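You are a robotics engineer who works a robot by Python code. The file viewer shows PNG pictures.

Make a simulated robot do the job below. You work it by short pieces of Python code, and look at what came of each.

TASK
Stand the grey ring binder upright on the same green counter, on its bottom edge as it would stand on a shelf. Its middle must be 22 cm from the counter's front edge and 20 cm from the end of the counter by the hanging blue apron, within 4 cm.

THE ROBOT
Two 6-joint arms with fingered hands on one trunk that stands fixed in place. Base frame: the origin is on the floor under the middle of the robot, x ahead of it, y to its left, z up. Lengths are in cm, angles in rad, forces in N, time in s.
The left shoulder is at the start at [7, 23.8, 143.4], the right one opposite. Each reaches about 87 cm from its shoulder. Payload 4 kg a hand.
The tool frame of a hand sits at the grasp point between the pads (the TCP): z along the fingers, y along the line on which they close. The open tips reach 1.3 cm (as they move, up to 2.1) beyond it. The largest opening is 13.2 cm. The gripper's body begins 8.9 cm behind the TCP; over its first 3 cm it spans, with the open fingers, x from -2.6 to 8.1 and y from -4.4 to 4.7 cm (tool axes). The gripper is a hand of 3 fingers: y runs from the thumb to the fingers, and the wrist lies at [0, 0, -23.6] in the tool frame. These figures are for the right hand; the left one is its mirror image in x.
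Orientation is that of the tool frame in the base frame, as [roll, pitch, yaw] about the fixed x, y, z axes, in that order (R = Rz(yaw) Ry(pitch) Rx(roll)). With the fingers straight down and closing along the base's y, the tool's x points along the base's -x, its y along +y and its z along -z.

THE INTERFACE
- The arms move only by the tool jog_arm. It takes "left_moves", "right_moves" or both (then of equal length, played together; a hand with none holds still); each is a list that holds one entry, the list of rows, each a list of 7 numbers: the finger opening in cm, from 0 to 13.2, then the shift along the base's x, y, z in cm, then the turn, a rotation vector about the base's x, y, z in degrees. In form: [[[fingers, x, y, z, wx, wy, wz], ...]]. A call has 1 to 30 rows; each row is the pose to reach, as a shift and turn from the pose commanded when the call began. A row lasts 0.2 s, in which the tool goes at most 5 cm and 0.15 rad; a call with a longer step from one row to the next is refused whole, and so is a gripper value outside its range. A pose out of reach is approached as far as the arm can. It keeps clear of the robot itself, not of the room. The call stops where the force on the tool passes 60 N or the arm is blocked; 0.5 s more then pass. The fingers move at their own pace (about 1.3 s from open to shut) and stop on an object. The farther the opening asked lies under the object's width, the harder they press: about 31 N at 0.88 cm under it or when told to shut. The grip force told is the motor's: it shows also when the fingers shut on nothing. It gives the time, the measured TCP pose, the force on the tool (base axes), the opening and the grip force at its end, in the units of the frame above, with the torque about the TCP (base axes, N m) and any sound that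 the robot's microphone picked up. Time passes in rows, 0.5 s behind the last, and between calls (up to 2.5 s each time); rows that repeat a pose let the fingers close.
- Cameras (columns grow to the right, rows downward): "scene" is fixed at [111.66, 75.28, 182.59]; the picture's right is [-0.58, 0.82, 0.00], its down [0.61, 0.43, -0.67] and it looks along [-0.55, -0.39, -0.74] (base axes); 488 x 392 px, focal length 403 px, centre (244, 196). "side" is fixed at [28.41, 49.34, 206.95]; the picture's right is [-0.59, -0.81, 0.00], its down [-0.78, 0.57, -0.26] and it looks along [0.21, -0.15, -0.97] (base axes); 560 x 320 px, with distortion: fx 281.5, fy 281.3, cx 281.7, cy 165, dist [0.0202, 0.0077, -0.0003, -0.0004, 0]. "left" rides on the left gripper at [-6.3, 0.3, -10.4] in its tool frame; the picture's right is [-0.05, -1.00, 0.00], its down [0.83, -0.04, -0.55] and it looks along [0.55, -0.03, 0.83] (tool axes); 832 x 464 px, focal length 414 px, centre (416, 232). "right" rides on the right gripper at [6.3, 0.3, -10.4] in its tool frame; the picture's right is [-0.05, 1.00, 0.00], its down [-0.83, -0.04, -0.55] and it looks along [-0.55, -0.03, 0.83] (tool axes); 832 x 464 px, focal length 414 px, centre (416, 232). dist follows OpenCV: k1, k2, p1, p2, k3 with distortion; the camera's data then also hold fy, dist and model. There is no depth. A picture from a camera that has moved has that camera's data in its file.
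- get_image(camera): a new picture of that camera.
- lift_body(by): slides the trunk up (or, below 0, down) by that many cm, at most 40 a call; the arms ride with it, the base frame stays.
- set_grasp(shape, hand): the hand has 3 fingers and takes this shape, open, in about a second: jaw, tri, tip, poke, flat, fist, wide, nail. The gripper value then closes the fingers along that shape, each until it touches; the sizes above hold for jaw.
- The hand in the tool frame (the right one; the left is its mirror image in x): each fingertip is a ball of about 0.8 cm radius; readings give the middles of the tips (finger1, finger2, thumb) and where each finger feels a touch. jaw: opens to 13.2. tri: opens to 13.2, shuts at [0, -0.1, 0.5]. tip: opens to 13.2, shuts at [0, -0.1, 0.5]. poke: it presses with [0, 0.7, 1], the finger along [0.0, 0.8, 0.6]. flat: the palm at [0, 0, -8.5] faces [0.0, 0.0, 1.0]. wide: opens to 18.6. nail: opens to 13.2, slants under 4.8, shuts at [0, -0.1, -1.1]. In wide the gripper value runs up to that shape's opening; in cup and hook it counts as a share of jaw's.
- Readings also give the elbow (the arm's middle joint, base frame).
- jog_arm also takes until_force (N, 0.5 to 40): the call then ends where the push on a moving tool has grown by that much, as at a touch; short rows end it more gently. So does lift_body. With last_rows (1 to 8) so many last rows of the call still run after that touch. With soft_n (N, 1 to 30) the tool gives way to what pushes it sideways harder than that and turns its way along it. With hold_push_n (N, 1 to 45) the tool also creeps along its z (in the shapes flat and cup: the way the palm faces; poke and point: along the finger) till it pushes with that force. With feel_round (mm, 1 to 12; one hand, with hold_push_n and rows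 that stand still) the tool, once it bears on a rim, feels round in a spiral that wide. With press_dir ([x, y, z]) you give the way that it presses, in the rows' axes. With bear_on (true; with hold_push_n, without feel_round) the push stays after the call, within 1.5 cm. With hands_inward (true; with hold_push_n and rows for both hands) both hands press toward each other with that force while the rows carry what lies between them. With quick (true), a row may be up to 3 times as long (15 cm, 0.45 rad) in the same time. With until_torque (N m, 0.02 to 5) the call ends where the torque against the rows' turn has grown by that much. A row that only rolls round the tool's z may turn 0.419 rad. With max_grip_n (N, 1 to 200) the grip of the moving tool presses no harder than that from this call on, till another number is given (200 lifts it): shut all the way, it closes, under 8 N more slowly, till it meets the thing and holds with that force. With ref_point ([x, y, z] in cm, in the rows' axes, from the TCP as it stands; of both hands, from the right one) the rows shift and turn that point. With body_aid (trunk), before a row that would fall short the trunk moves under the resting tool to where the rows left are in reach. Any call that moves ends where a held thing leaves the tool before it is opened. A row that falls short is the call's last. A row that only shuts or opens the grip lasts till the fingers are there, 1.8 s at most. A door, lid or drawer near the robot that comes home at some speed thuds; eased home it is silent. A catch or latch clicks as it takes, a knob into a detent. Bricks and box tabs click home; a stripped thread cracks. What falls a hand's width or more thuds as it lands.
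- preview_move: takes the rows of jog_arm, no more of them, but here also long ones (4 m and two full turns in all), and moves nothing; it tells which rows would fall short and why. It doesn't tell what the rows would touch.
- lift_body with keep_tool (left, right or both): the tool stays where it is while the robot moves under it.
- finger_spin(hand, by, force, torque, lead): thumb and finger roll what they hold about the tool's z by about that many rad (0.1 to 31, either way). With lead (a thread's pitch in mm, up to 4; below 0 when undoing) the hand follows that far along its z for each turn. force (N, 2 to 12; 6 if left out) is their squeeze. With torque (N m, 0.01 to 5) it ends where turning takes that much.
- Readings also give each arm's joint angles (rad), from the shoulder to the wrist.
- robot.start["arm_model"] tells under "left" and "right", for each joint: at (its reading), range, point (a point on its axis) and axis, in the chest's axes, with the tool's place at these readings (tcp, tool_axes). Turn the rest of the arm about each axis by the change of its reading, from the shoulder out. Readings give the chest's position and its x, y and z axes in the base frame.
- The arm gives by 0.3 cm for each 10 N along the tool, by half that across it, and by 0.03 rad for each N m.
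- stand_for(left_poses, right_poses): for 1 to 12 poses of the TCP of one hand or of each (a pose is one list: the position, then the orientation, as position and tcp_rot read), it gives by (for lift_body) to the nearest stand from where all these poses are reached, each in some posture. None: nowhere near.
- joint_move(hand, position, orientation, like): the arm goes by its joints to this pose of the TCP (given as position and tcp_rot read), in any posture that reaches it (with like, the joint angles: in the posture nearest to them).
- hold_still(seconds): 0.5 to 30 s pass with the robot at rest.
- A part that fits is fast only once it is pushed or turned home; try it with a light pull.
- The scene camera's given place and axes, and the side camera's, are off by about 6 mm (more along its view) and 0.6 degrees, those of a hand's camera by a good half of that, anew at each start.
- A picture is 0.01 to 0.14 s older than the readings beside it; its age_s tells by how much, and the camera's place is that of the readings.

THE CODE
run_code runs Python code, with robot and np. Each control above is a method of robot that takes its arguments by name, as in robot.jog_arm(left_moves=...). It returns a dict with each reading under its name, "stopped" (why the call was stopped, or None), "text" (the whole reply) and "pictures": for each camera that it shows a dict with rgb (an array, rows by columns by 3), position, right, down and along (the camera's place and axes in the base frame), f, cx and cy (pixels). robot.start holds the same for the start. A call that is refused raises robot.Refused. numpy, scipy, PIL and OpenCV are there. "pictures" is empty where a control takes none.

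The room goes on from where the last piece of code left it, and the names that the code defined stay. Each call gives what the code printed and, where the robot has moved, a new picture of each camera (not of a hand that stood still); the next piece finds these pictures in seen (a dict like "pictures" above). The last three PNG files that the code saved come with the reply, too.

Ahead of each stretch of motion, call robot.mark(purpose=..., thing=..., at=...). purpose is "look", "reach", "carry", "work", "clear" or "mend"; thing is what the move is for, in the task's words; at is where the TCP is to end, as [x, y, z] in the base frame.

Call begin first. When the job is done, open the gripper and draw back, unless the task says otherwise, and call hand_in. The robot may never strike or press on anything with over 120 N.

Request:
begin()

```text
The code runs in /workdir/runs/start0.
t: 0.0
left_position: [36.64, 40.87, 110.1]
left_tcp_rot: [-3.139, -0.003, 3.141]
left_force: [0.5, -0.6, -0.2]
left_wrist_torque: [0.0, -0.05, -0.01]
left_finger_gap: 13.17
left_finger_force: 0.0
left_shape: jaw
left_fingertips: [[-1.15, 7.44, 0.46], [1.16, 7.34, 0.44], [0.02, -7.44, 0.36]]
left_joint angles: [-0.333, 1.609, 0.0, 2.162, 1.412, -1.274, 2.194]
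left_elbow: [10.18, 55.76, 143.6]
right_position: [65.7, -23.63, 115.95]
right_tcp_rot: [-3.14, -0.001, 3.142]
right_force: [-0.4, -0.1, -0.5]
right_wrist_torque: [0.02, -0.02, -0.02]
right_finger_gap: 13.2
right_finger_force: 0.0
right_shape: jaw
right_fingertips: [[1.17, 7.4, 0.57], [-1.23, 7.37, 0.49], [0.02, -7.5, 0.5]]
right_joint angles: [1.005, 0.0, 0.0, 1.016, 0.0, -2.019, -1.571]
right_elbow: [35.96, -24.03, 128.83]
trunk travel left (down, up): [-88.0, 6.0]
chest position: [0.42, 0.19, 143.56]
chest axes: [[1.0, 0.0, -0.0027], [0.0, 1.0, -0.001], [0.0027, 0.001, 1.0]]
at 0 s; pictures: scene, right, left, side
```

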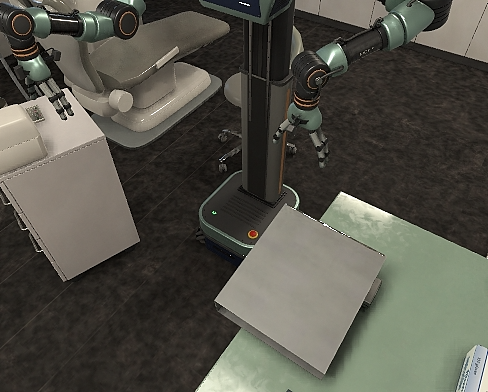

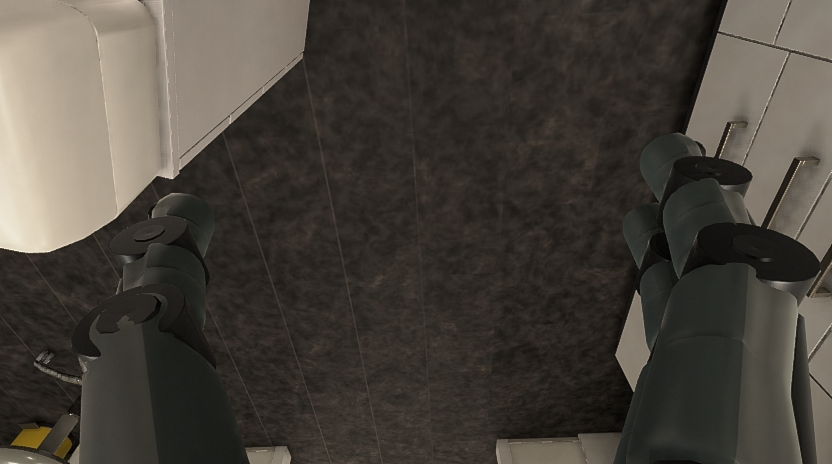

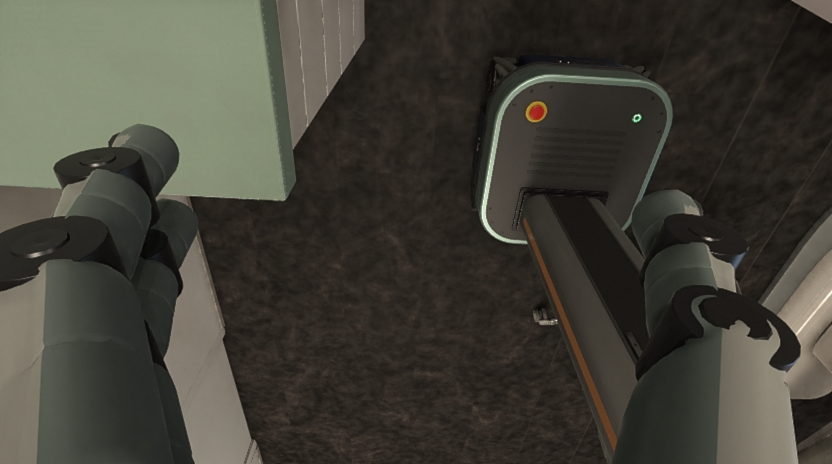

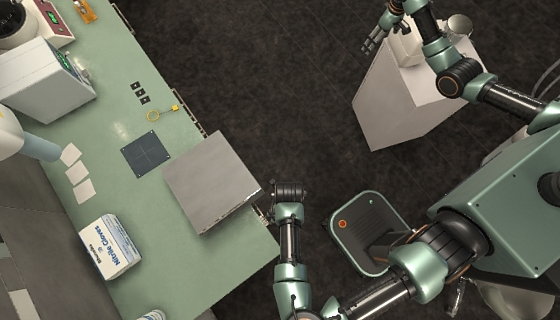

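```python
from PIL import Image
import cv2, json
S=robot.start
print(S.keys())
for k,p in S['pictures'].items():
    print(k,{a:(b if a!='rgb' else b.shape) for a,b in p.items()})
print(S['arm_model'])
for k in ['scene','side']:
    im=Image.fromarray(S['pictures'][k]['rgb'])
    im.resize((im.width*3,im.height*3),Image.LANCZOS).save(k+'_big.png')
```

```text
dict_keys(['stopped', 'text', 't', 'left_position', 'left_tcp_rot', 'left_force', 'left_wrist_torque', 'left_finger_gap', 'left_finger_force', 'left_shape', 'left_fingertips', 'left_joint angles', 'left_elbow', 'right_position', 'right_tcp_rot', 'right_force', 'right_wrist_torque', 'right_finger_gap', 'right_finger_force', 'right_shape', 'right_fingertips', 'right_joint angles', 'right_elbow', 'trunk travel left (down, up)', 'chest position', 'chest axes', 'pictures', 'arm_model'])
scene {'position': array([111.66,  75.28, 182.59]), 'right': array([-0.5759,  0.8175,  0.    ]), 'down': array([ 0.6068,  0.4274, -0.6701]), 'along': array([-0.5479, -0.3859, -0.7422]), 'f': 403.1, 'cx': 244.0, 'cy': 196.0, 'age_s': 0.091, 'rgb': (392, 488, 3)}
right {'position': array([ 59.43, -23.24, 126.31]), 'right': array([ 0.0507,  0.9987, -0.0013]), 'down': array([ 0.8322, -0.0415,  0.5529]), 'along': array([ 0.5522, -0.0291, -0.8332]), 'f': 414.0, 'cx': 416.0, 'cy': 232.0, 'age_s': 0.046, 'rgb': (464, 832, 3)}
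left {'position': array([ 43.06,  41.18, 120.45]), 'right': array([ 0.054 , -0.9985,  0.0019]), 'down': array([-0.8291, -0.0438,  0.5573]), 'along': array([-0.5565, -0.0317, -0.8303]), 'f': 414.0, 'cx': 416.0, 'cy': 232.0, 'age_s': 0.019, 'rgb': (464, 832, 3)}
side {'position': array([ 28.41,  49.34, 206.95]), 'right': array([-0.5873, -0.8094,  0.    ]), 'down': array([-0.7822,  0.5676, -0.2571]), 'along': array([ 0.2081, -0.151 , -0.9664]), 'f': 281.5, 'cx': 281.7, 'cy': 165.0, 'fy': 281.3, 'dist': array([ 0.0202,  0.0077, -0.0003, -0.0004,  0.    ]), 'model': 'radial', 'age_s': 0.06, 'rgb': (320, 560, 3)}
{'left': {'at': [-0.33283, 1.60989, 0.0, 2.16229, 1.41127, -1.27322, 2.19353], 'range': [[-1.15192, 2.96706], [-0.40143, 2.56563], [0.0, 0.0], [0.03491, 2.51327], [-2.86234, 2.86234], [-2.00713, 2.00713], [-3.00197, 3.00197]], 'point': [[6.61, 16.64, 0.08], [6.61, 23.62, 0.09], [6.73, 33.23, 0.45], [9.84, 55.65, 0.33], [19.31, 52.51, -3.04], [36.0, 40.57, -9.27], [36.03, 40.57, -14.77]], 'axis': [[0.0, -1.0, -0.001], [0.946, 0.0003, -0.3241], [0.0, 0.0, 0.0], [-0.3239, 0.04, -0.9452], [-0.7782, 0.5569, 0.2903], [-0.5826, -0.8127, -0.0029], [-0.0041, -0.0005, 1.0]], 'slides': [False, False, False, False, False, False, False], 'tcp': [36.1, 40.58, -32.9], 'tool_axes': [[-1.0, -0.0008, -0.0041], [-0.0008, 1.0, 0.0005], [0.0041, 0.0005, -1.0]]}, 'right': {'at': [1.00531, -0.00017, 0.0, 1.01508, -0.00052, -2.01847, -1.57132], 'range': [[-1.15192, 2.96706], [-0.40143, 2.56563], [0.0, 0.0], [0.03491, 2.51327], [-2.86234, 2.86234], [-2.00713, 2.00713], [-3.00197, 3.00197]], 'point': [[6.61, -16.93, 0.04], [6.61, -23.91, 0.04], [14.74, -23.91, -5.09], [35.32, -23.89, -14.53], [45.7, -23.89, -12.81], [65.0, -23.9, -3.43], [65.02, -23.89, -8.93]], 'axis': [[0.0, -1.0, -0.001], [-0.5335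, 0.0009, -0.8458], [0.0, 0.0, 0.0], [0.0002, -1.0, -0.0012], [0.8994, -0.0003, 0.4371], [0.0, -1.0, -0.0006], [0.0046, 0.0006, -1.0]], 'slides': [False, False, False, False, False, False, False], 'tcp': [65.11, -23.88, -27.07], 'tool_axes': [[-1.0, -0.0005, -0.0046], [-0.0005, 1.0, 0.0006], [0.0046, 0.0006, -1.0]]}}
at 0 s; pictures: scene_big.png, side_big.png
```

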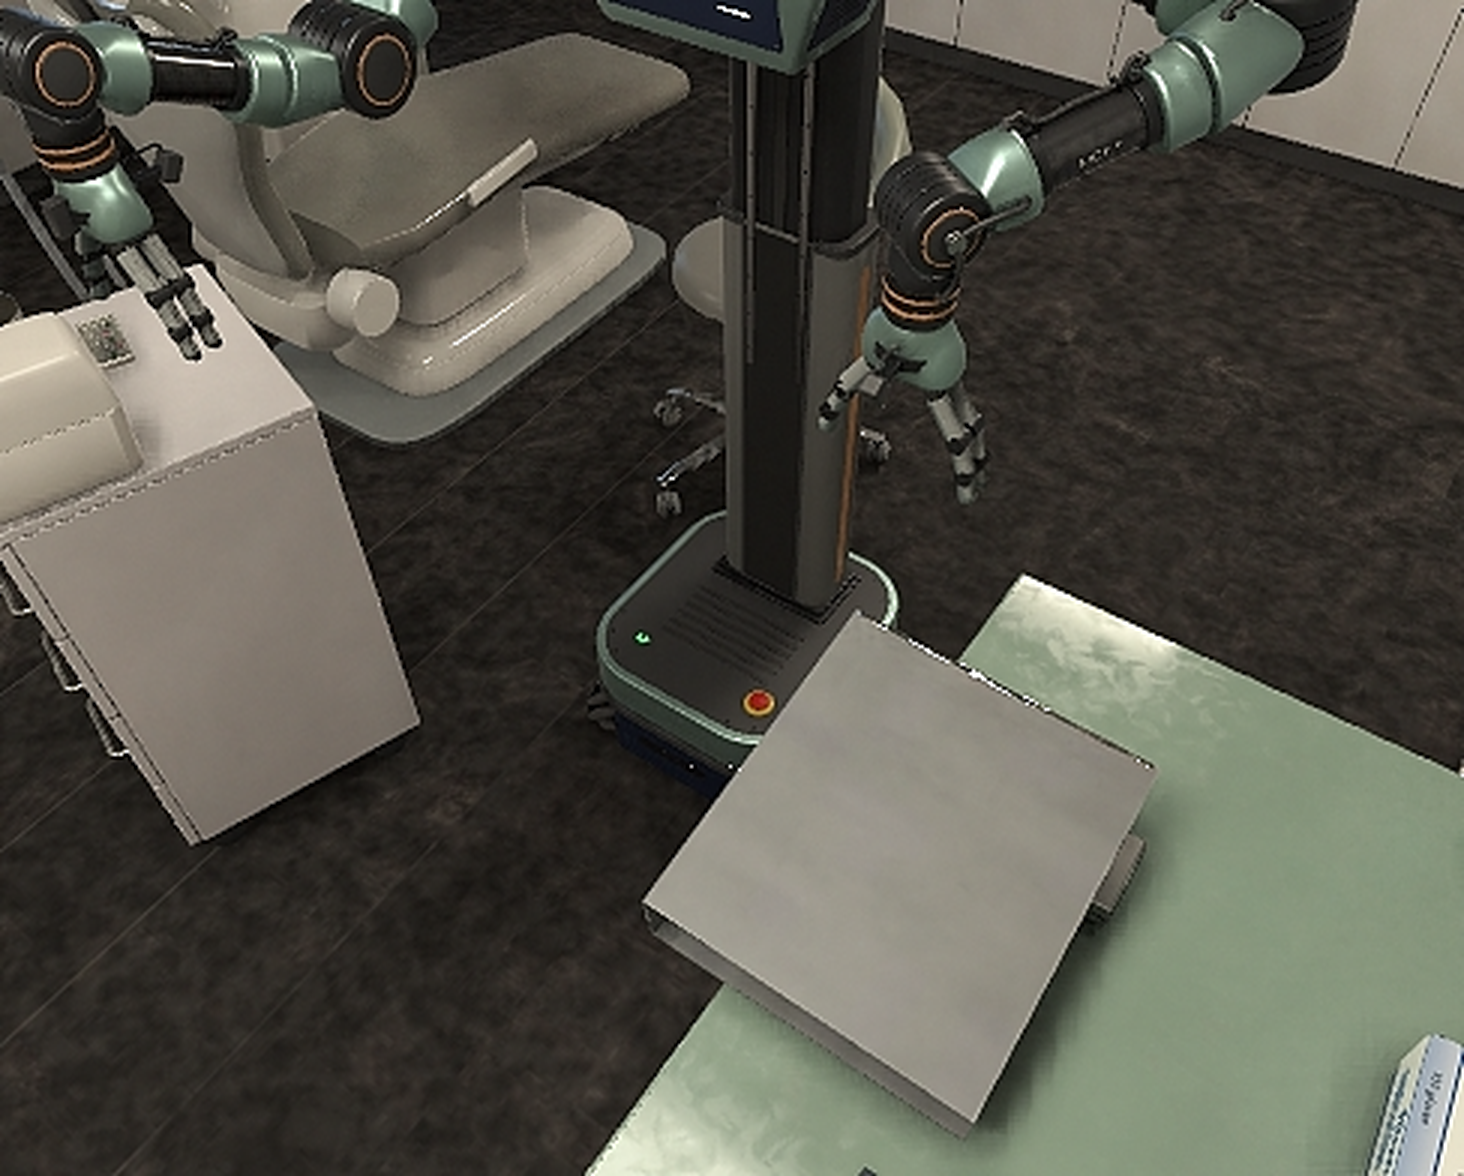

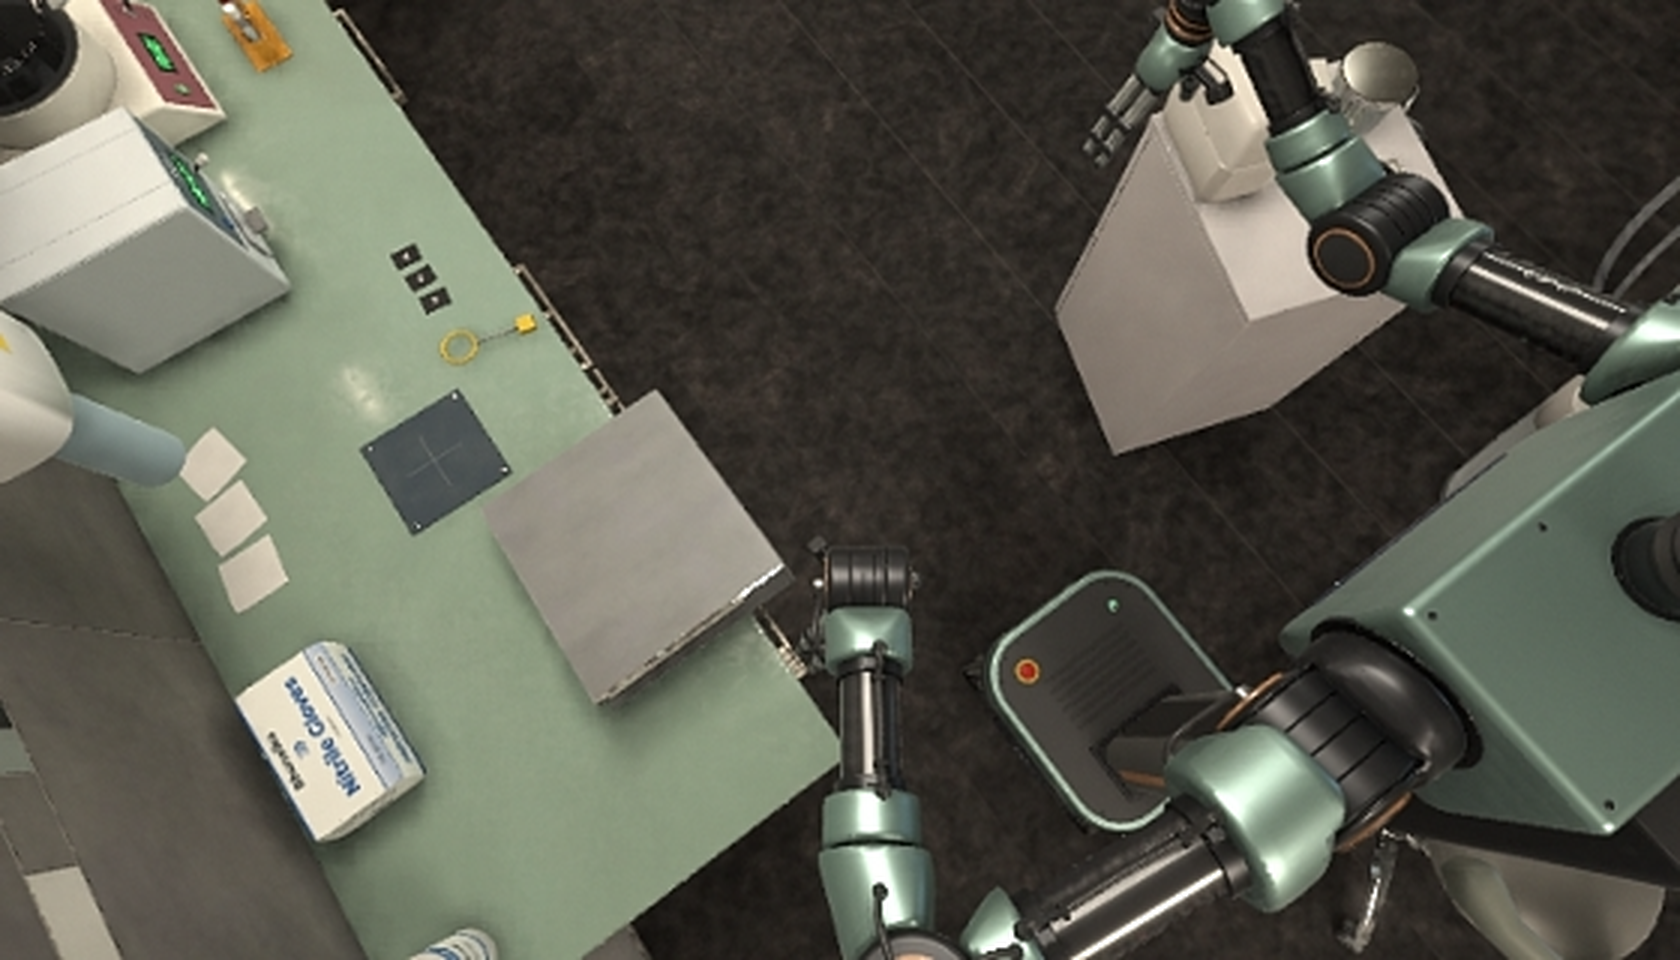

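```python
def avg(cam,n=8):
    ps=[robot.get_image(camera=cam)['pictures'][cam] for i in range(n)]
    p=dict(ps[-1]); p['rgb']=np.mean([q['rgb'].astype(float) for q in ps],0).round().astype(np.uint8)
    return p
def crop(p,box,s,name,gamma=1.0,grid=None):
    a=p['rgb'] if isinstance(p,dict) else p
    x0,y0,x1,y1=box
    a=(255*(a[y0:y1,x0:x1]/255.)**gamma).astype(np.uint8)
    a=cv2.resize(a,None,fx=s,fy=s,interpolation=cv2.INTER_CUBIC)
    if grid:
        for x in range((x0//grid+1)*grid,x1,grid):
            X=int((x-x0+.5)*s); cv2.line(a,(X,0),(X,8),(255,255,0),1); cv2.putText(a,str(x),(X-12,20),0,0.4,(255,255,0),1)
        for y in range((y0//grid+1)*grid,y1,grid):
            Y=int((y-y0+.5)*s); cv2.line(a,(0,Y),(8,Y),(255,255,0),1); cv2.putText(a,str(y),(10,Y+4),0,0.4,(255,255,0),1)
    Image.fromarray(a).save(name)
sc0=avg('scene'); sd0=avg('side'); lf0=avg('left',3)
crop(sc0,(195,180,415,392),6,'a.png',0.8,10)
crop(sd0,(140,110,300,270),8,'b.png',0.8,10)
```

```text
at 0 s; pictures: a.png, b.png
```

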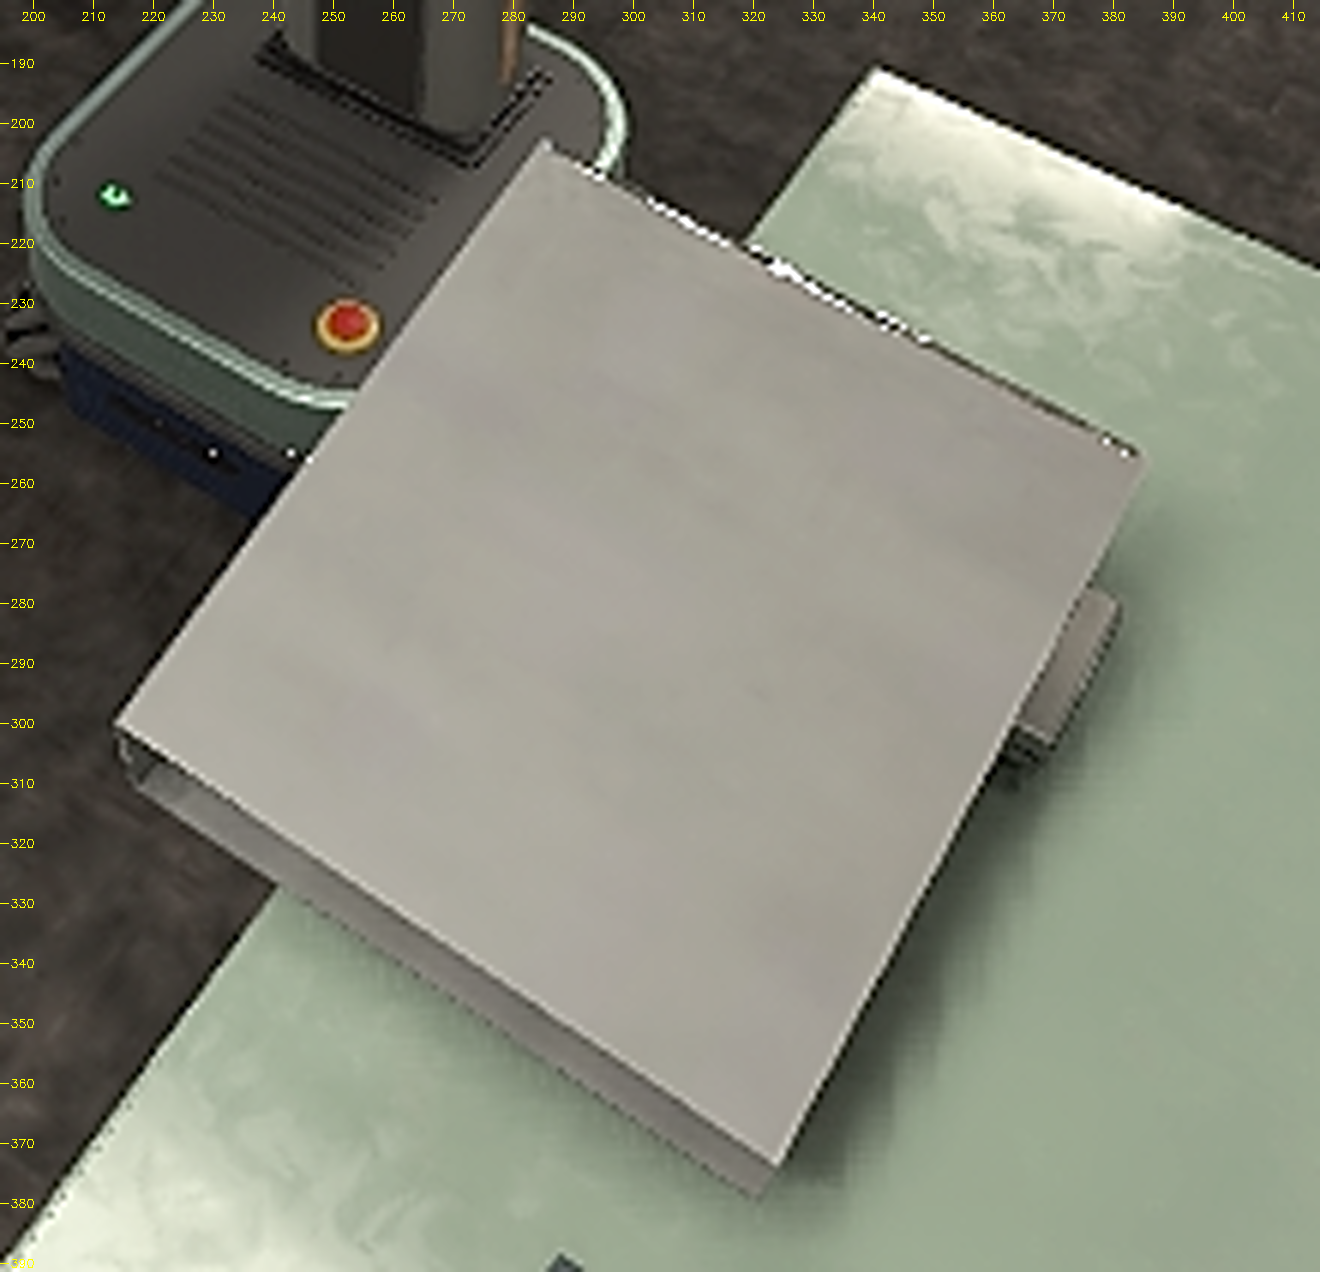

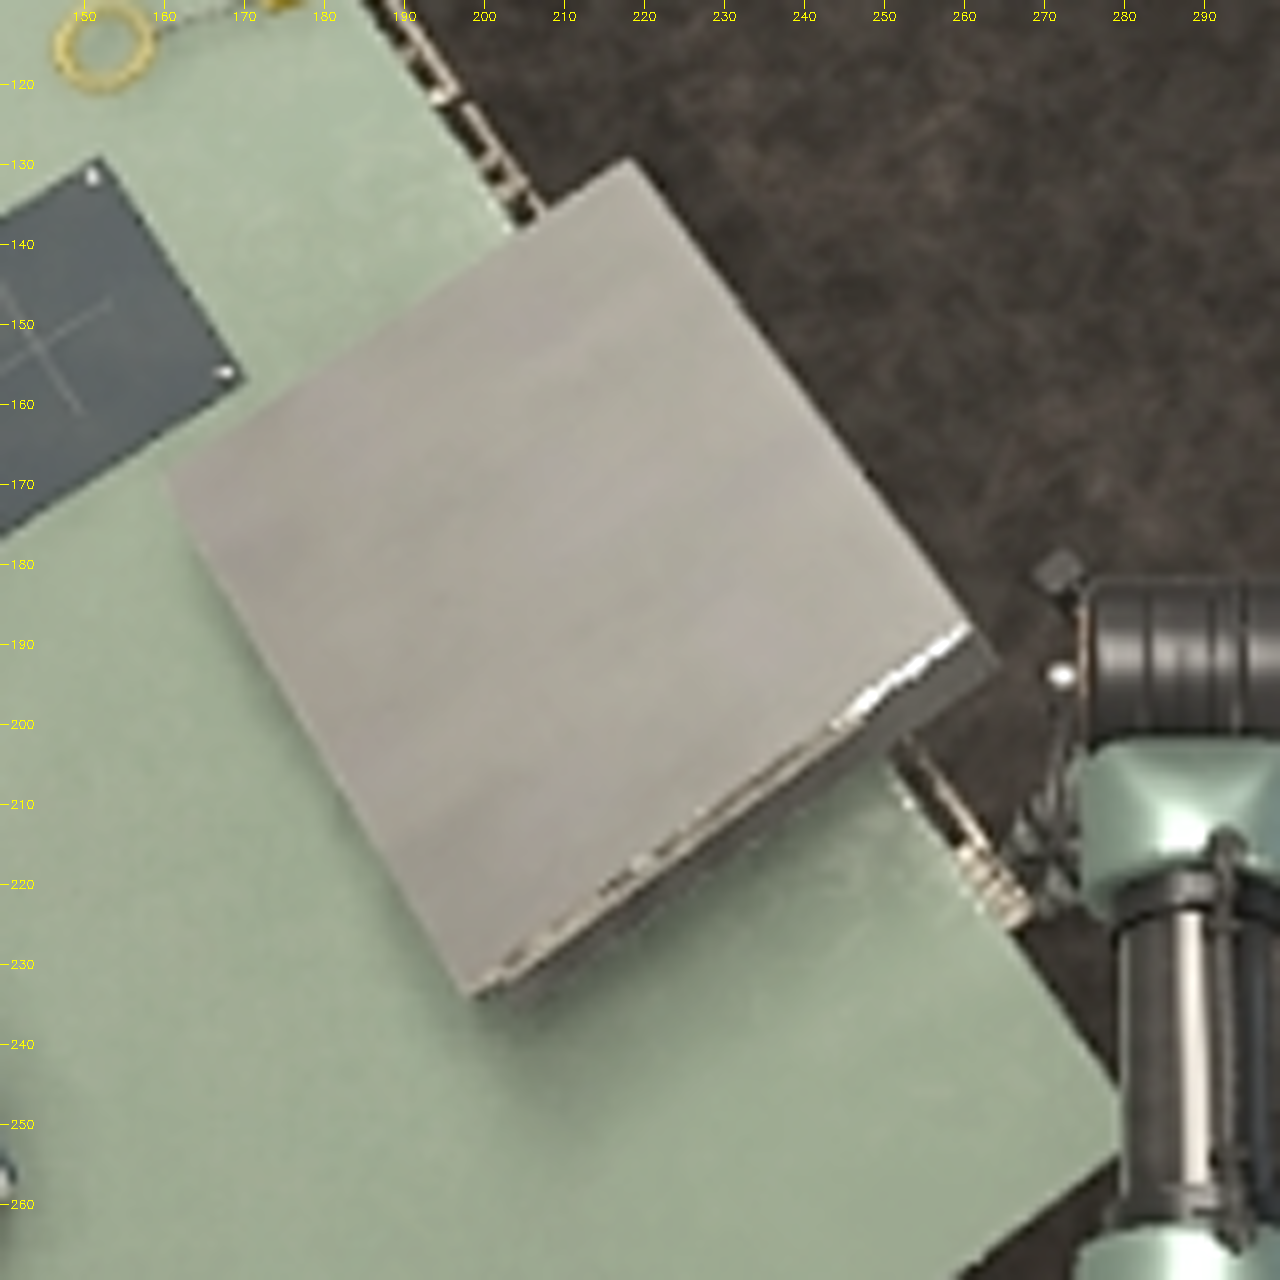

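```python
def ray(p,u,v):
    if 'dist' in p:
        K=np.array([[p['f'],0,p['cx']],[0,p['fy'],p['cy']],[0,0,1.]])
        x,y=cv2.undistortPoints(np.array([[[u,v]]],float),K,np.array(p['dist']))[0,0]
    else:
        x,y=(u-p['cx'])/p['f'],(v-p['cy'])/p['f']
    d=p['along']+x*p['right']+y*p['down']
    return np.array(p['position'],float),d/np.linalg.norm(d)
def proj(p,P):
    d=np.array(P,float)-p['position']; z=d@p['along']; x=d@p['right']/z; y=d@p['down']/z
    if 'dist' in p:
        k1,k2,p1,p2,k3=p['dist']; r=x*x+y*y; s=1+k1*r+k2*r*r
        x,y=x*s+2*p1*x*y+p2*(r+2*x*x),y*s+p1*(r+2*y*y)+2*p2*x*y
    return np.array([p['cx']+p['f']*x,p['cy']+p.get('fy',p['f'])*y])
def tri(*obs):
    A=np.zeros((3,3));b=np.zeros(3);R=[]
    for p,u,v in obs:
        o,d=ray(p,u,v);M=np.eye(3)-np.outer(d,d);A+=M;b+=M@o;R.append((o,M))
    X=np.linalg.solve(A,b)
    return X.round(2),[round(float(np.linalg.norm(M@(X-o))),2) for o,M in R]
def onz(p,u,v,z):
    o,d=ray(p,u,v); return (o+d*(z-o[2])/d[2]).round(2)
np.set_printoptions(suppress=True,precision=3)
C={}
for n,a,b in [('spine near',(285.3,202.8),(260.7,187.2)),('spine far',(213.5,299.8),(218,128.8)),('open far',(324.3,374),(159.3,168.8)),('open near',(385.5,255.5),(197.8,234))]:
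    C[n]=tri((sc0,a[0]+.5,a[1]+.5),(sd0,b[0]+.5,b[1]+.5)); print(n,C[n])
print('corner',tri((sc0,340.8,190.8),(sd0,281.5,253),(lf0,288,200)))
print('corner',tri((sc0,340.8,190.8),(lf0,288,200)))
print('plate',tri((sc0,288.5,388.8),(sd0,170.8,157.3)))
for z in [84,86,88,90]:
    print(z,onz(sc0,340.8,190.8,z),onz(sc0,196,392,z),onz(sc0,488,257,z),onz(sd0,111,0,z),onz(sd0,251,205,z),onz(sd0,194,320,z),onz(lf0,260,0,z),onz(lf0,288,200,z),onz(lf0,0,186,z))
crop(sd0,(0,0,280,320),4,'a.png',0.7,20)
crop(lf0,(0,0,416,464),3,'b.png',0.7,20)
crop(sc0,(340,0,488,392),4,'c.png',0.6,20)
```

```text
spine near (array([ 48.32,  44.3 , 102.55]), [0.15, 0.15])
spine far (array([79.56, 44.41, 98.21]), [0.11, 0.11])
open far (array([79.22, 72.64, 97.24]), [0.06, 0.06])
open near (array([ 47.85,  72.32, 101.42]), [0.37, 0.37])
corner (array([24.69, 51.38, 90.1 ]), [0.73, 0.99, 0.7])
corner (array([25.57, 50.83, 91.09]), [0.38, 0.38])
plate (array([83.97, 67.51, 91.09]), [0.09, 0.09])
84 [18.38 49.06 84.  ] [94.65 49.85 84.  ] [17.62 95.57 84.  ] [179.86  49.93  84.  ] [48.14 51.53 84.  ] [24.2  94.75 84.  ] [39.48 52.95 84.  ] [21.83 52.87 84.  ] [21.92 80.99 84.  ]
86 [20.28 49.59 86.  ] [94.99 50.37 86.  ] [19.53 95.16 86.  ] [177.4   49.92  86.  ] [47.82 51.49 86.  ] [24.27 94.01 86.  ] [39.68 52.3  86.  ] [22.99 52.23 86.  ] [23.08 78.8  86.  ]
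88 [22.17 50.12 88.  ] [95.34 50.89 88.  ] [21.44 94.75 88.  ] [174.94  49.91  88.  ] [47.5  51.46 88.  ] [24.34 93.27 88.  ] [39.87 51.66 88.  ] [24.16 51.59 88.  ] [24.24 76.62 88.  ]
90 [24.06 50.65 90.  ] [95.68 51.4  90.  ] [23.34 94.34 90.  ] [172.47  49.9   90.  ] [47.18 51.42 90.  ] [24.41 92.53 90.  ] [40.07 51.01 90.  ] [25.32 50.95 90.  ] [25.4  74.43 90.  ]
at 0 s; pictures: a.png, b.png, c.png
```

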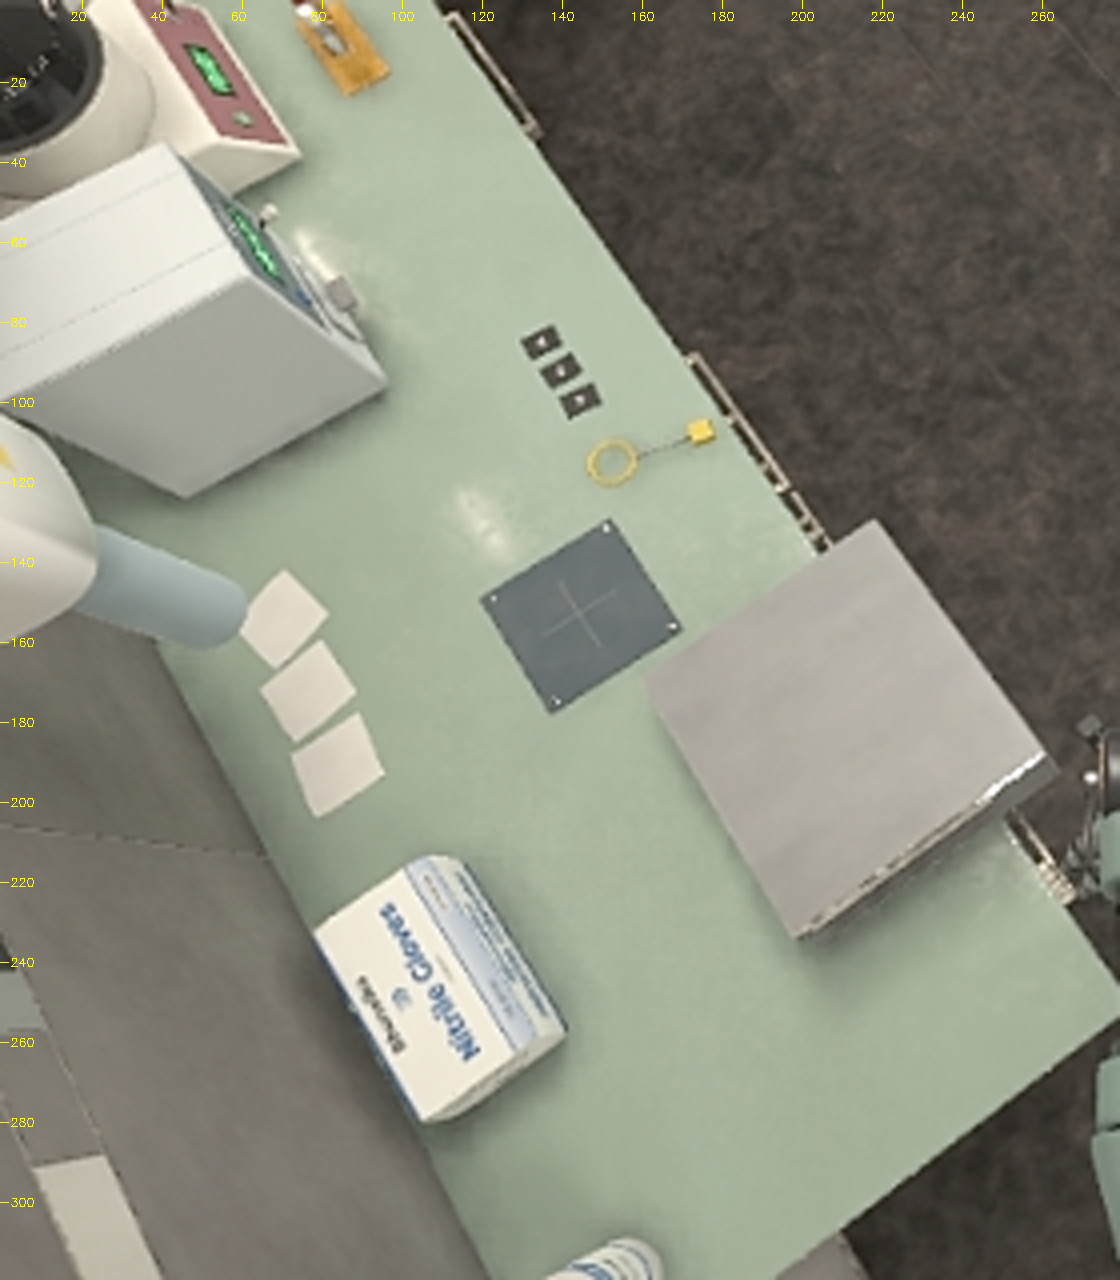

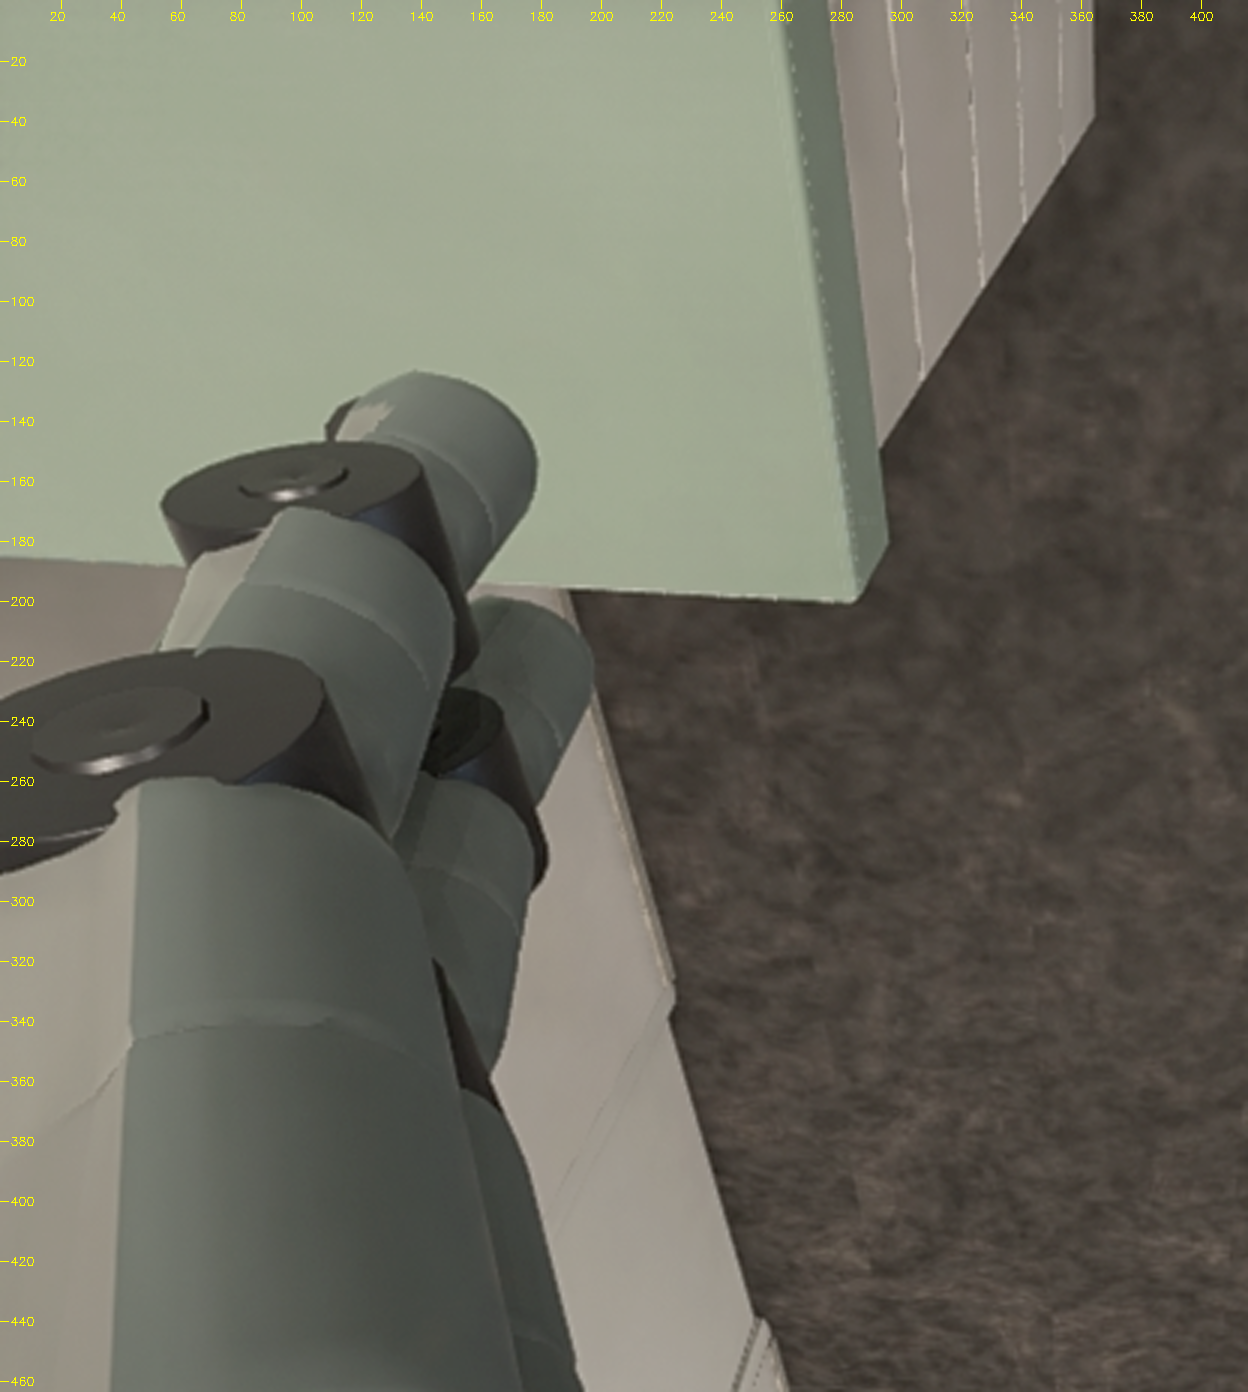

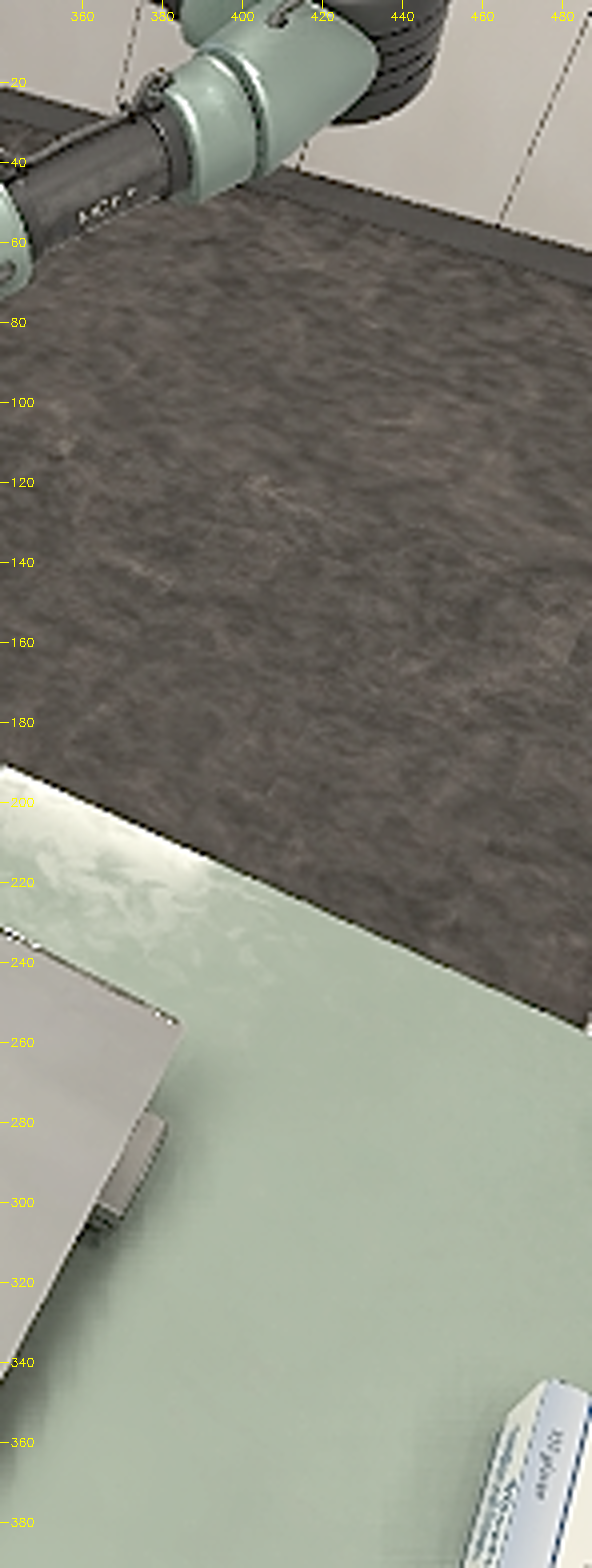

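```python
from scipy.spatial.transform import Rotation as Rot
from scipy.optimize import least_squares
AM=S['arm_model']
def fk(q,side='left',dz=0,pts=False):
    m=AM[side]; R=np.eye(3); t=np.zeros(3); P=[]
    for i in range(7):
        a=np.array(m['axis'][i]);p=np.array(m['point'][i])
        P.append(R@p+t)
        if np.linalg.norm(a)<.5: continue
        Ri=Rot.from_rotvec(a/np.linalg.norm(a)*(q[i]-m['at'][i])).as_matrix()
        t=R@(p-Ri@p)+t; R=R@Ri
    c=np.array(S['chest position'])+[0,0,dz]; CA=np.array(S['chest axes']).T
    pos=c+CA@(R@np.array(m['tcp'])+t); Rt=CA@R@np.array(m['tool_axes']).T
    if pts: return pos,Rt,[c+CA@p for p in P]
    return pos,Rt
def ik(pos,R,q0,side='left',dz=0):
    idx=[0,1,3,4,5,6]; rg=np.array(AM[side]['range'])[idx]
    def full(x):
        q=np.zeros(7);q[idx]=x;return q
    def f(x):
        p,Rt=fk(full(x),side,dz); return np.r_[p-pos,30*Rot.from_matrix(Rt@R.T).as_rotvec()]
    r=least_squares(f,np.clip(np.array(q0)[idx],rg[:,0]+1e-4,rg[:,1]-1e-4),bounds=(rg[:,0],rg[:,1]))
    return full(r.x),np.linalg.norm(r.fun)
q0=np.array(S['left_joint angles'])
print(fk(q0,pts=True))
def Rm(v): return Rot.from_rotvec(np.radians(v)).as_matrix()
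R0=Rot.from_euler('xyz',S['left_tcp_rot']).as_matrix()
RA=np.array([[-1,0,0],[0,0,1],[0,1,0]],float).T
RG=Rm([0,7.8,0])@RA; RF=Rm([0,-90,0])@RA
for dz in [-15,-20,-25,-30,-35]:
    print(dz)
    q=q0
    for nm,p,R in [('mid',[48,38,110+dz],Rm([45,0,0])@R0),('pre',[63,35,97],RG),('grasp',[63,50,97],RG),('lift',[60,48,112],RG),('half',[52,52,114],Rm([0,-45,0])@RA),('above',[45,65,111],RF),('set',[45,65,106.7],RF),('back',[45,50,107],RF)]:
        q,e=ik(np.array(p,float),R,q,dz=dz); print('  ',nm,q,round(e,2),fk(q,dz=dz,pts=True)[2][3])
print('cart',tri((sc0,105,137),(sd0,352.5,104)),tri((sc0,66,88),(sd0,416,107)),tri((sc0,105,137),(sd0,416,107)),tri((sc0,139,240),(sd0,372,151)))
for z in (91,99): print('gloves',z,[onz(sd0,u,v,z) for u,v in [(142,257),(106,280),(78,232),(113,214),(133,261)]])
print('wall',onz(sd0,122,318,91),onz(sd0,40,162,91))
print('thing',[onz(sc0,381.5,280.5,z) for z in (93,95)],[onz(sc0,370,304,z) for z in (93,95)])
print('bottle',onz(sd0,156,312,91))
```

```text
(array([ 36.401,  40.725, 110.502]), array([[-1.   , -0.002,  0.   ],
       [-0.002,  1.   , -0.001],
       [-0.   , -0.001, -1.   ]]), [array([  7.03 ,  16.83 , 143.606]), array([  7.03 ,  23.81 , 143.609]), array([  7.148,  33.421, 143.95 ]), array([ 10.252,  55.841, 143.78 ]), array([ 19.714,  52.701, 140.389]), array([ 36.393,  40.759, 134.132]), array([ 36.401,  40.749, 128.632])])
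-15
   mid [-0.801  2.566  0.     2.133  1.193 -0.87   2.892] 12.46 [ 28.406  41.276 145.176]
   pre [-0.999  2.566  0.     2.042  0.589 -1.431  2.812] 30.07 [ 31.253  41.276 140.638]
   grasp [-1.145  2.566  0.     1.725  0.714 -1.357  2.729] 20.9 [ 32.746  41.276 136.984]
   lift [-0.838  2.566  0.     1.934  0.789 -1.55   2.56 ] 17.29 [ 29.005  41.276 144.373]
   half [-0.667  2.566  0.     1.854  1.06  -1.506  3.002] 15.19 [ 26.01   41.276 147.874]
   above [ 0.165  0.64   0.     1.749 -0.939 -1.677  2.833] 0.0 [ 14.196  42.938 103.725]
   set [ 0.135  0.58   0.     1.665 -0.993 -1.623  2.927] 0.0 [ 13.598  41.362 102.432]
   back [ 0.151  0.094  0.     1.82  -1.479 -1.594  2.743] 0.0 [14.77  26.82  97.505]
-20
   mid [-0.801  2.566  0.     2.133  1.193 -0.87   2.892] 12.46 [ 28.406  41.276 140.176]
   pre [-0.91   2.566  0.     2.084  0.615 -1.476  2.746] 28.99 [ 30.089  41.276 137.741]
   grasp [-1.055  2.566  0.     1.767  0.736 -1.405  2.663] 19.59 [ 31.887  41.276 134.267]
   lift [-0.739  2.566  0.     1.958  0.803 -1.575  2.479] 16.61 [ 27.341  41.276 141.465]
   half [-0.574  2.566  0.     1.91   1.032 -1.566  3.002] 13.26 [ 24.144  41.276 144.549]
   above [ 0.221  0.705  0.     1.823 -0.881 -1.733  2.727] 0.0 [ 15.293  44.584 100.445]
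   set [ 0.171  0.649  0.     1.761 -0.93  -1.685  2.818] 0.0 [14.325 43.184 98.954]
   back [ 0.209  0.106  0.     1.914 -1.471 -1.606  2.591] 0.0 [16.561 27.184 93.044]
-25
   mid [-0.801  2.566  0.     2.133  1.193 -0.87   2.892] 12.46 [ 28.406  41.276 135.176]
   pre [-0.819  2.566  0.     2.12   0.638 -1.515  2.677] 28.08 [ 28.707  41.276 134.781]
   grasp [-0.963  2.566  0.     1.803  0.756 -1.446  2.593] 18.48 [ 30.798  41.276 131.512]
   lift [-0.64   2.566  0.     1.973  0.812 -1.591  2.392] 16.17 [ 25.482  41.276 138.38 ]
   half [-0.489  2.566  0.     1.954  1.004 -1.615  3.002] 11.51 [ 22.282  41.276 140.941]
   above [ 0.301  0.758  0.     1.873 -0.836 -1.777  2.618] 0.0 [16.795 45.845 97.266]
   set [ 0.231  0.714  0.     1.831 -0.874 -1.74   2.712] 0.0 [15.479 44.788 95.697]
   back [ 0.289  0.116  0.     1.984 -1.465 -1.617  2.441] 0.0 [18.983 27.511 88.946]
-30
   mid [-0.801  2.566  0.     2.133  1.193 -0.87   2.892] 12.46 [ 28.406  41.276 130.176]
   pre [-0.726  2.566  0.     2.149  0.656 -1.546  2.602] 27.35 [ 27.115  41.276 131.72 ]
   grasp [-0.869  2.566  0.     1.833  0.772 -1.479  2.519] 17.59 [ 29.486  41.276 128.68 ]
   lift [-0.543  2.566  0.     1.981  0.816 -1.599  2.3  ] 15.97 [ 23.481  41.276 135.074]
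   half [-0.41   2.566  0.     1.987  0.975 -1.656  3.002] 10.16 [ 20.486  41.276 137.067]
   above [ 0.408  0.788  0.     1.898 -0.81  -1.801  2.499] 0.0 [18.734 46.539 94.043]
   set [ 0.315  0.764  0.     1.878 -0.831 -1.781  2.602] 0.0 [17.038 45.98  92.52 ]
   back [ 0.391  0.124  0.     2.03  -1.46  -1.626  2.294] 0.0 [21.915 27.757 85.337]
-35
   mid [-0.801  2.566  0.     2.133  1.193 -0.87   2.892] 12.46 [ 28.406  41.276 125.176]
   pre [-0.633  2.566  0.     2.171  0.671 -1.569  2.523] 26.81 [ 25.334  41.276 128.517]
   grasp [-0.775  2.566  0.     1.855  0.785 -1.504  2.44 ] 16.92 [ 27.966  41.276 125.728]
   lift [-0.45   2.566  0.     1.979  0.815 -1.597  2.205] 16.02 [ 21.402  41.276 131.517]
   half [-0.34   2.566  0.     2.008  0.945 -1.687  3.002] 9.48 [ 18.801  41.276 132.957]
   above [ 0.539  0.789  0.     1.898 -0.809 -1.801  2.368] 0.0 [21.182 46.554 90.752]
   set [ 0.425  0.79   0.     1.899 -0.808 -1.802  2.481] 0.0 [19.044 46.584 89.284]
   back [ 0.511  0.128  0.     2.051 -1.458 -1.63   2.154] 0.0 [25.173 27.878 82.328]
cart (array([ 57.14,  -9.15, 103.28]), [4.26, 4.26]) (array([ 44.62, -35.09, 101.76]), [9.41, 9.41]) (array([ 41.06, -42.19,  78.81]), [0.15, 0.15]) (array([ 40.8 , -42.19,   8.57]), [0.34, 0.34])
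gloves 91 [array([55.28, 97.  , 91.  ]), array([ 55.93, 111.79,  91.  ]), array([ 78.45, 112.54,  91.  ]), array([76.78, 98.38, 91.  ]), array([ 56.02, 100.47,  91.  ])]
gloves 99 [array([53.43, 93.71, 99.  ]), array([ 54.03, 107.48,  99.  ]), array([ 75.  , 108.18,  99.  ]), array([73.44, 95.  , 99.  ]), array([54.11, 96.95, 99.  ])]
wall [ 40.69 112.92  91.  ] [113.93 112.51  91.  ]
thing [array([49.02, 73.51, 93.  ]), array([50.42, 73.55, 95.  ])] [array([56.71, 73.74, 93.  ]), array([57.94, 73.77, 95.  ])]
bottle [ 35.05 102.06  91.  ]
at 0 s; pictures: none, as the robot has not moved
```

```python
qs=np.array([0.5,0,0,1,-1.5,-1.5,1.5])
for dz in [-18,-22,-26,-30]:
    print(dz)
    q=qs
    for nm,p,R in [('pre',[63,34,95.5+2],RG),('grasp',[63,50,96.5],RG),('lift',[60,48,112],RG),('half',[52,52,114],Rm([0,-45,0])@RA),('above',[45,64,111],RF),('set',[45,64,106.7],RF),('back',[45,50,107],RF)]:
        q,e=ik(np.array(p,float),R,q,dz=dz); print('  ',nm,q,round(e,2),fk(q,dz=dz,pts=True)[2][3])
def eul(R): return Rot.from_matrix(R).as_euler('xyz').tolist()
print(robot.stand_for(left_poses=[[63,34,97]+eul(RG),[63,50,96.5]+eul(RG),[45,64,106.7]+eul(RF)])['text'])
rt0=S['pictures']['right']
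print('cart corner', onz(rt0,178,178,78.8), onz(rt0,163,0,78.8), onz(sc0,0,180,78.8))
crop(sd0,(340,0,500,160),7,'a.png',0.8,10)
crop(sc0,(0,60,160,220),7,'b.png',0.8,10)
qp,e=ik(np.array([63,34,97.+24]),RG,qs)
for s in np.linspace(0,1,11):
    p,R,P=fk(q0+(qp-q0)*s,pts=True); print(round(s,1),p,R[:,2],P[3],P[5])
```

```text
-18
   pre [ 1.01  -0.213  0.     0.187 -1.611 -1.777  1.803] 0.14 [ 35.154  17.039 111.484]
   grasp [ 0.847  0.042  0.     0.492 -1.551 -1.534  1.666] 0.0 [ 33.002  25.14  106.634]
   lift [ 0.688  0.013  0.     1.273 -1.559 -1.567  1.044] 0.0 [ 29.693  24.208 102.748]
   half [ 0.476  0.146  0.     1.691 -1.425 -1.588  1.762] 0.0 [24.206 28.479 98.783]
   above [ 0.199  0.649  0.     1.813 -0.936 -1.716  2.748] 0.0 [ 15.008  43.177 101.161]
   set [ 0.155  0.593  0.     1.742 -0.984 -1.666  2.843] 0.0 [14.098 41.722 99.809]
   back [ 0.183  0.101  0.     1.879 -1.474 -1.602  2.652] 0.0 [15.765 27.041 94.791]
-22
   pre [ 0.85  -0.228  0.     0.618 -1.704 -1.756  1.525] 0.0 [ 32.46   16.561 103.247]
   grasp [ 0.778  0.045  0.     0.747 -1.54  -1.538  1.48 ] 0.0 [ 31.641  25.235 100.905]
   lift [ 0.735  0.013  0.     1.324 -1.558 -1.568  0.946] 0.0 [30.74  24.222 99.836]
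   half [ 0.542  0.152  0.     1.728 -1.42  -1.595  1.659] 0.0 [25.924 28.664 95.999]
   above [ 0.255  0.695  0.     1.862 -0.897 -1.756  2.66 ] 0.0 [16.135 44.337 98.54 ]
   set [ 0.195  0.645  0.     1.809 -0.939 -1.713  2.755] 0.0 [14.934 43.081 97.061]
   back [ 0.238  0.11   0.     1.945 -1.468 -1.611  2.531] 0.0 [17.46  27.322 91.354]
-26
   pre [ 0.822 -0.241  0.     0.793 -1.744 -1.739  1.376] 0.0 [31.865 16.152 98.61 ]
   grasp [ 0.764  0.047  0.     0.899 -1.534 -1.541  1.342] 0.0 [31.33  25.32  96.547]
   lift [ 0.793  0.013  0.     1.357 -1.558 -1.568  0.856] 0.0 [31.958 24.232 97.242]
   half [ 0.618  0.156  0.     1.75  -1.417 -1.599  1.561] 0.0 [27.814 28.779 93.531]
   above [ 0.327  0.731  0.     1.896 -0.866 -1.786  2.568] 0.0 [17.526 45.208 95.967]
   set [ 0.25   0.692  0.     1.859 -0.899 -1.753  2.666] 0.0 [16.041 44.259 94.434]
   back [ 0.308  0.118  0.     1.996 -1.463 -1.619  2.411] 0.0 [19.533 27.569 88.181]
-30
   pre [ 0.827 -0.252  0.     0.908 -1.771 -1.725  1.254] 0.0 [31.898 15.796 94.801]
   grasp [ 0.774  0.05   0.     1.008 -1.529 -1.544  1.223] 0.0 [31.544 25.397 92.802]
   lift [ 0.86   0.014  0.     1.372 -1.557 -1.568  0.773] 0.0 [33.276 24.237 94.971]
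   half [ 0.704  0.157  0.     1.757 -1.416 -1.6    1.469] 0.0 [29.793 28.813 91.401]
   above [ 0.415  0.752  0.     1.915 -0.849 -1.803  2.471] 0.0 [19.202 45.704 93.388]
   set [ 0.321  0.729  0.     1.894 -0.868 -1.784  2.575] 0.0 [17.413 45.155 91.86 ]
   back [ 0.391  0.124  0.     2.03  -1.46  -1.626  2.294] 0.0 [21.915 27.757 85.337]
solution.py:74: UserWarning: Gimbal lock detected. Setting third angle to zero since it is not possible to uniquely determine all angles.
by: -40.0
cart corner [ 81.2  -54.64  78.8 ] [ 61.71 -48.87  78.8 ] [ 79.26 -54.92  78.8 ]
0.0 [ 36.401  40.725 110.502] [ 0.    -0.001 -1.   ] [ 10.252  55.841 143.78 ] [ 36.393  40.759 134.132]
0.1 [ 43.33   48.639 110.784] [ 0.21   0.163 -0.964] [  8.946  55.522 138.404] [ 38.36   44.784 133.562]
0.2 [ 47.341  56.279 111.003] [ 0.308  0.346 -0.886] [  8.969  54.13  132.962] [ 40.057  48.094 131.94 ]
0.3 [ 48.943  62.374 110.33 ] [ 0.298  0.516 -0.803] [ 10.288  51.712 127.883] [ 41.903  50.171 129.302]
0.4 [ 49.216  65.927 108.703] [ 0.21  0.65 -0.73] [ 12.743  48.35  123.569] [ 44.261  50.555 125.953]
0.5 [ 49.336  66.484 106.755] [ 0.085  0.744 -0.663] [ 16.065  44.158 120.354] [ 47.325  48.9   122.412]
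0.6 [ 50.204  64.152 105.469] [-0.036  0.81  -0.586] [ 19.898  39.277 118.477] [ 51.046  45.022 119.315]
0.7 [ 52.273  59.377 105.79 ] [-0.12   0.865 -0.487] [ 23.833  33.874 118.059] [ 55.103  38.926 117.285]
0.8 [ 55.514  52.631 108.365] [-0.145  0.923 -0.357] [ 27.444  28.129 119.093] [ 58.93   30.822 116.797]
0.9 [ 59.42   44.168 113.467] [-0.101  0.976 -0.195] [ 30.326  22.239 121.446] [ 61.81   21.114 118.069]
1.0 [ 63.  34. 121.] [ 0.  1. -0.] [ 32.133  16.402 124.866] [ 62.996  10.37  120.997]
at 0 s; pictures: scene, side, a.png, b.png
```

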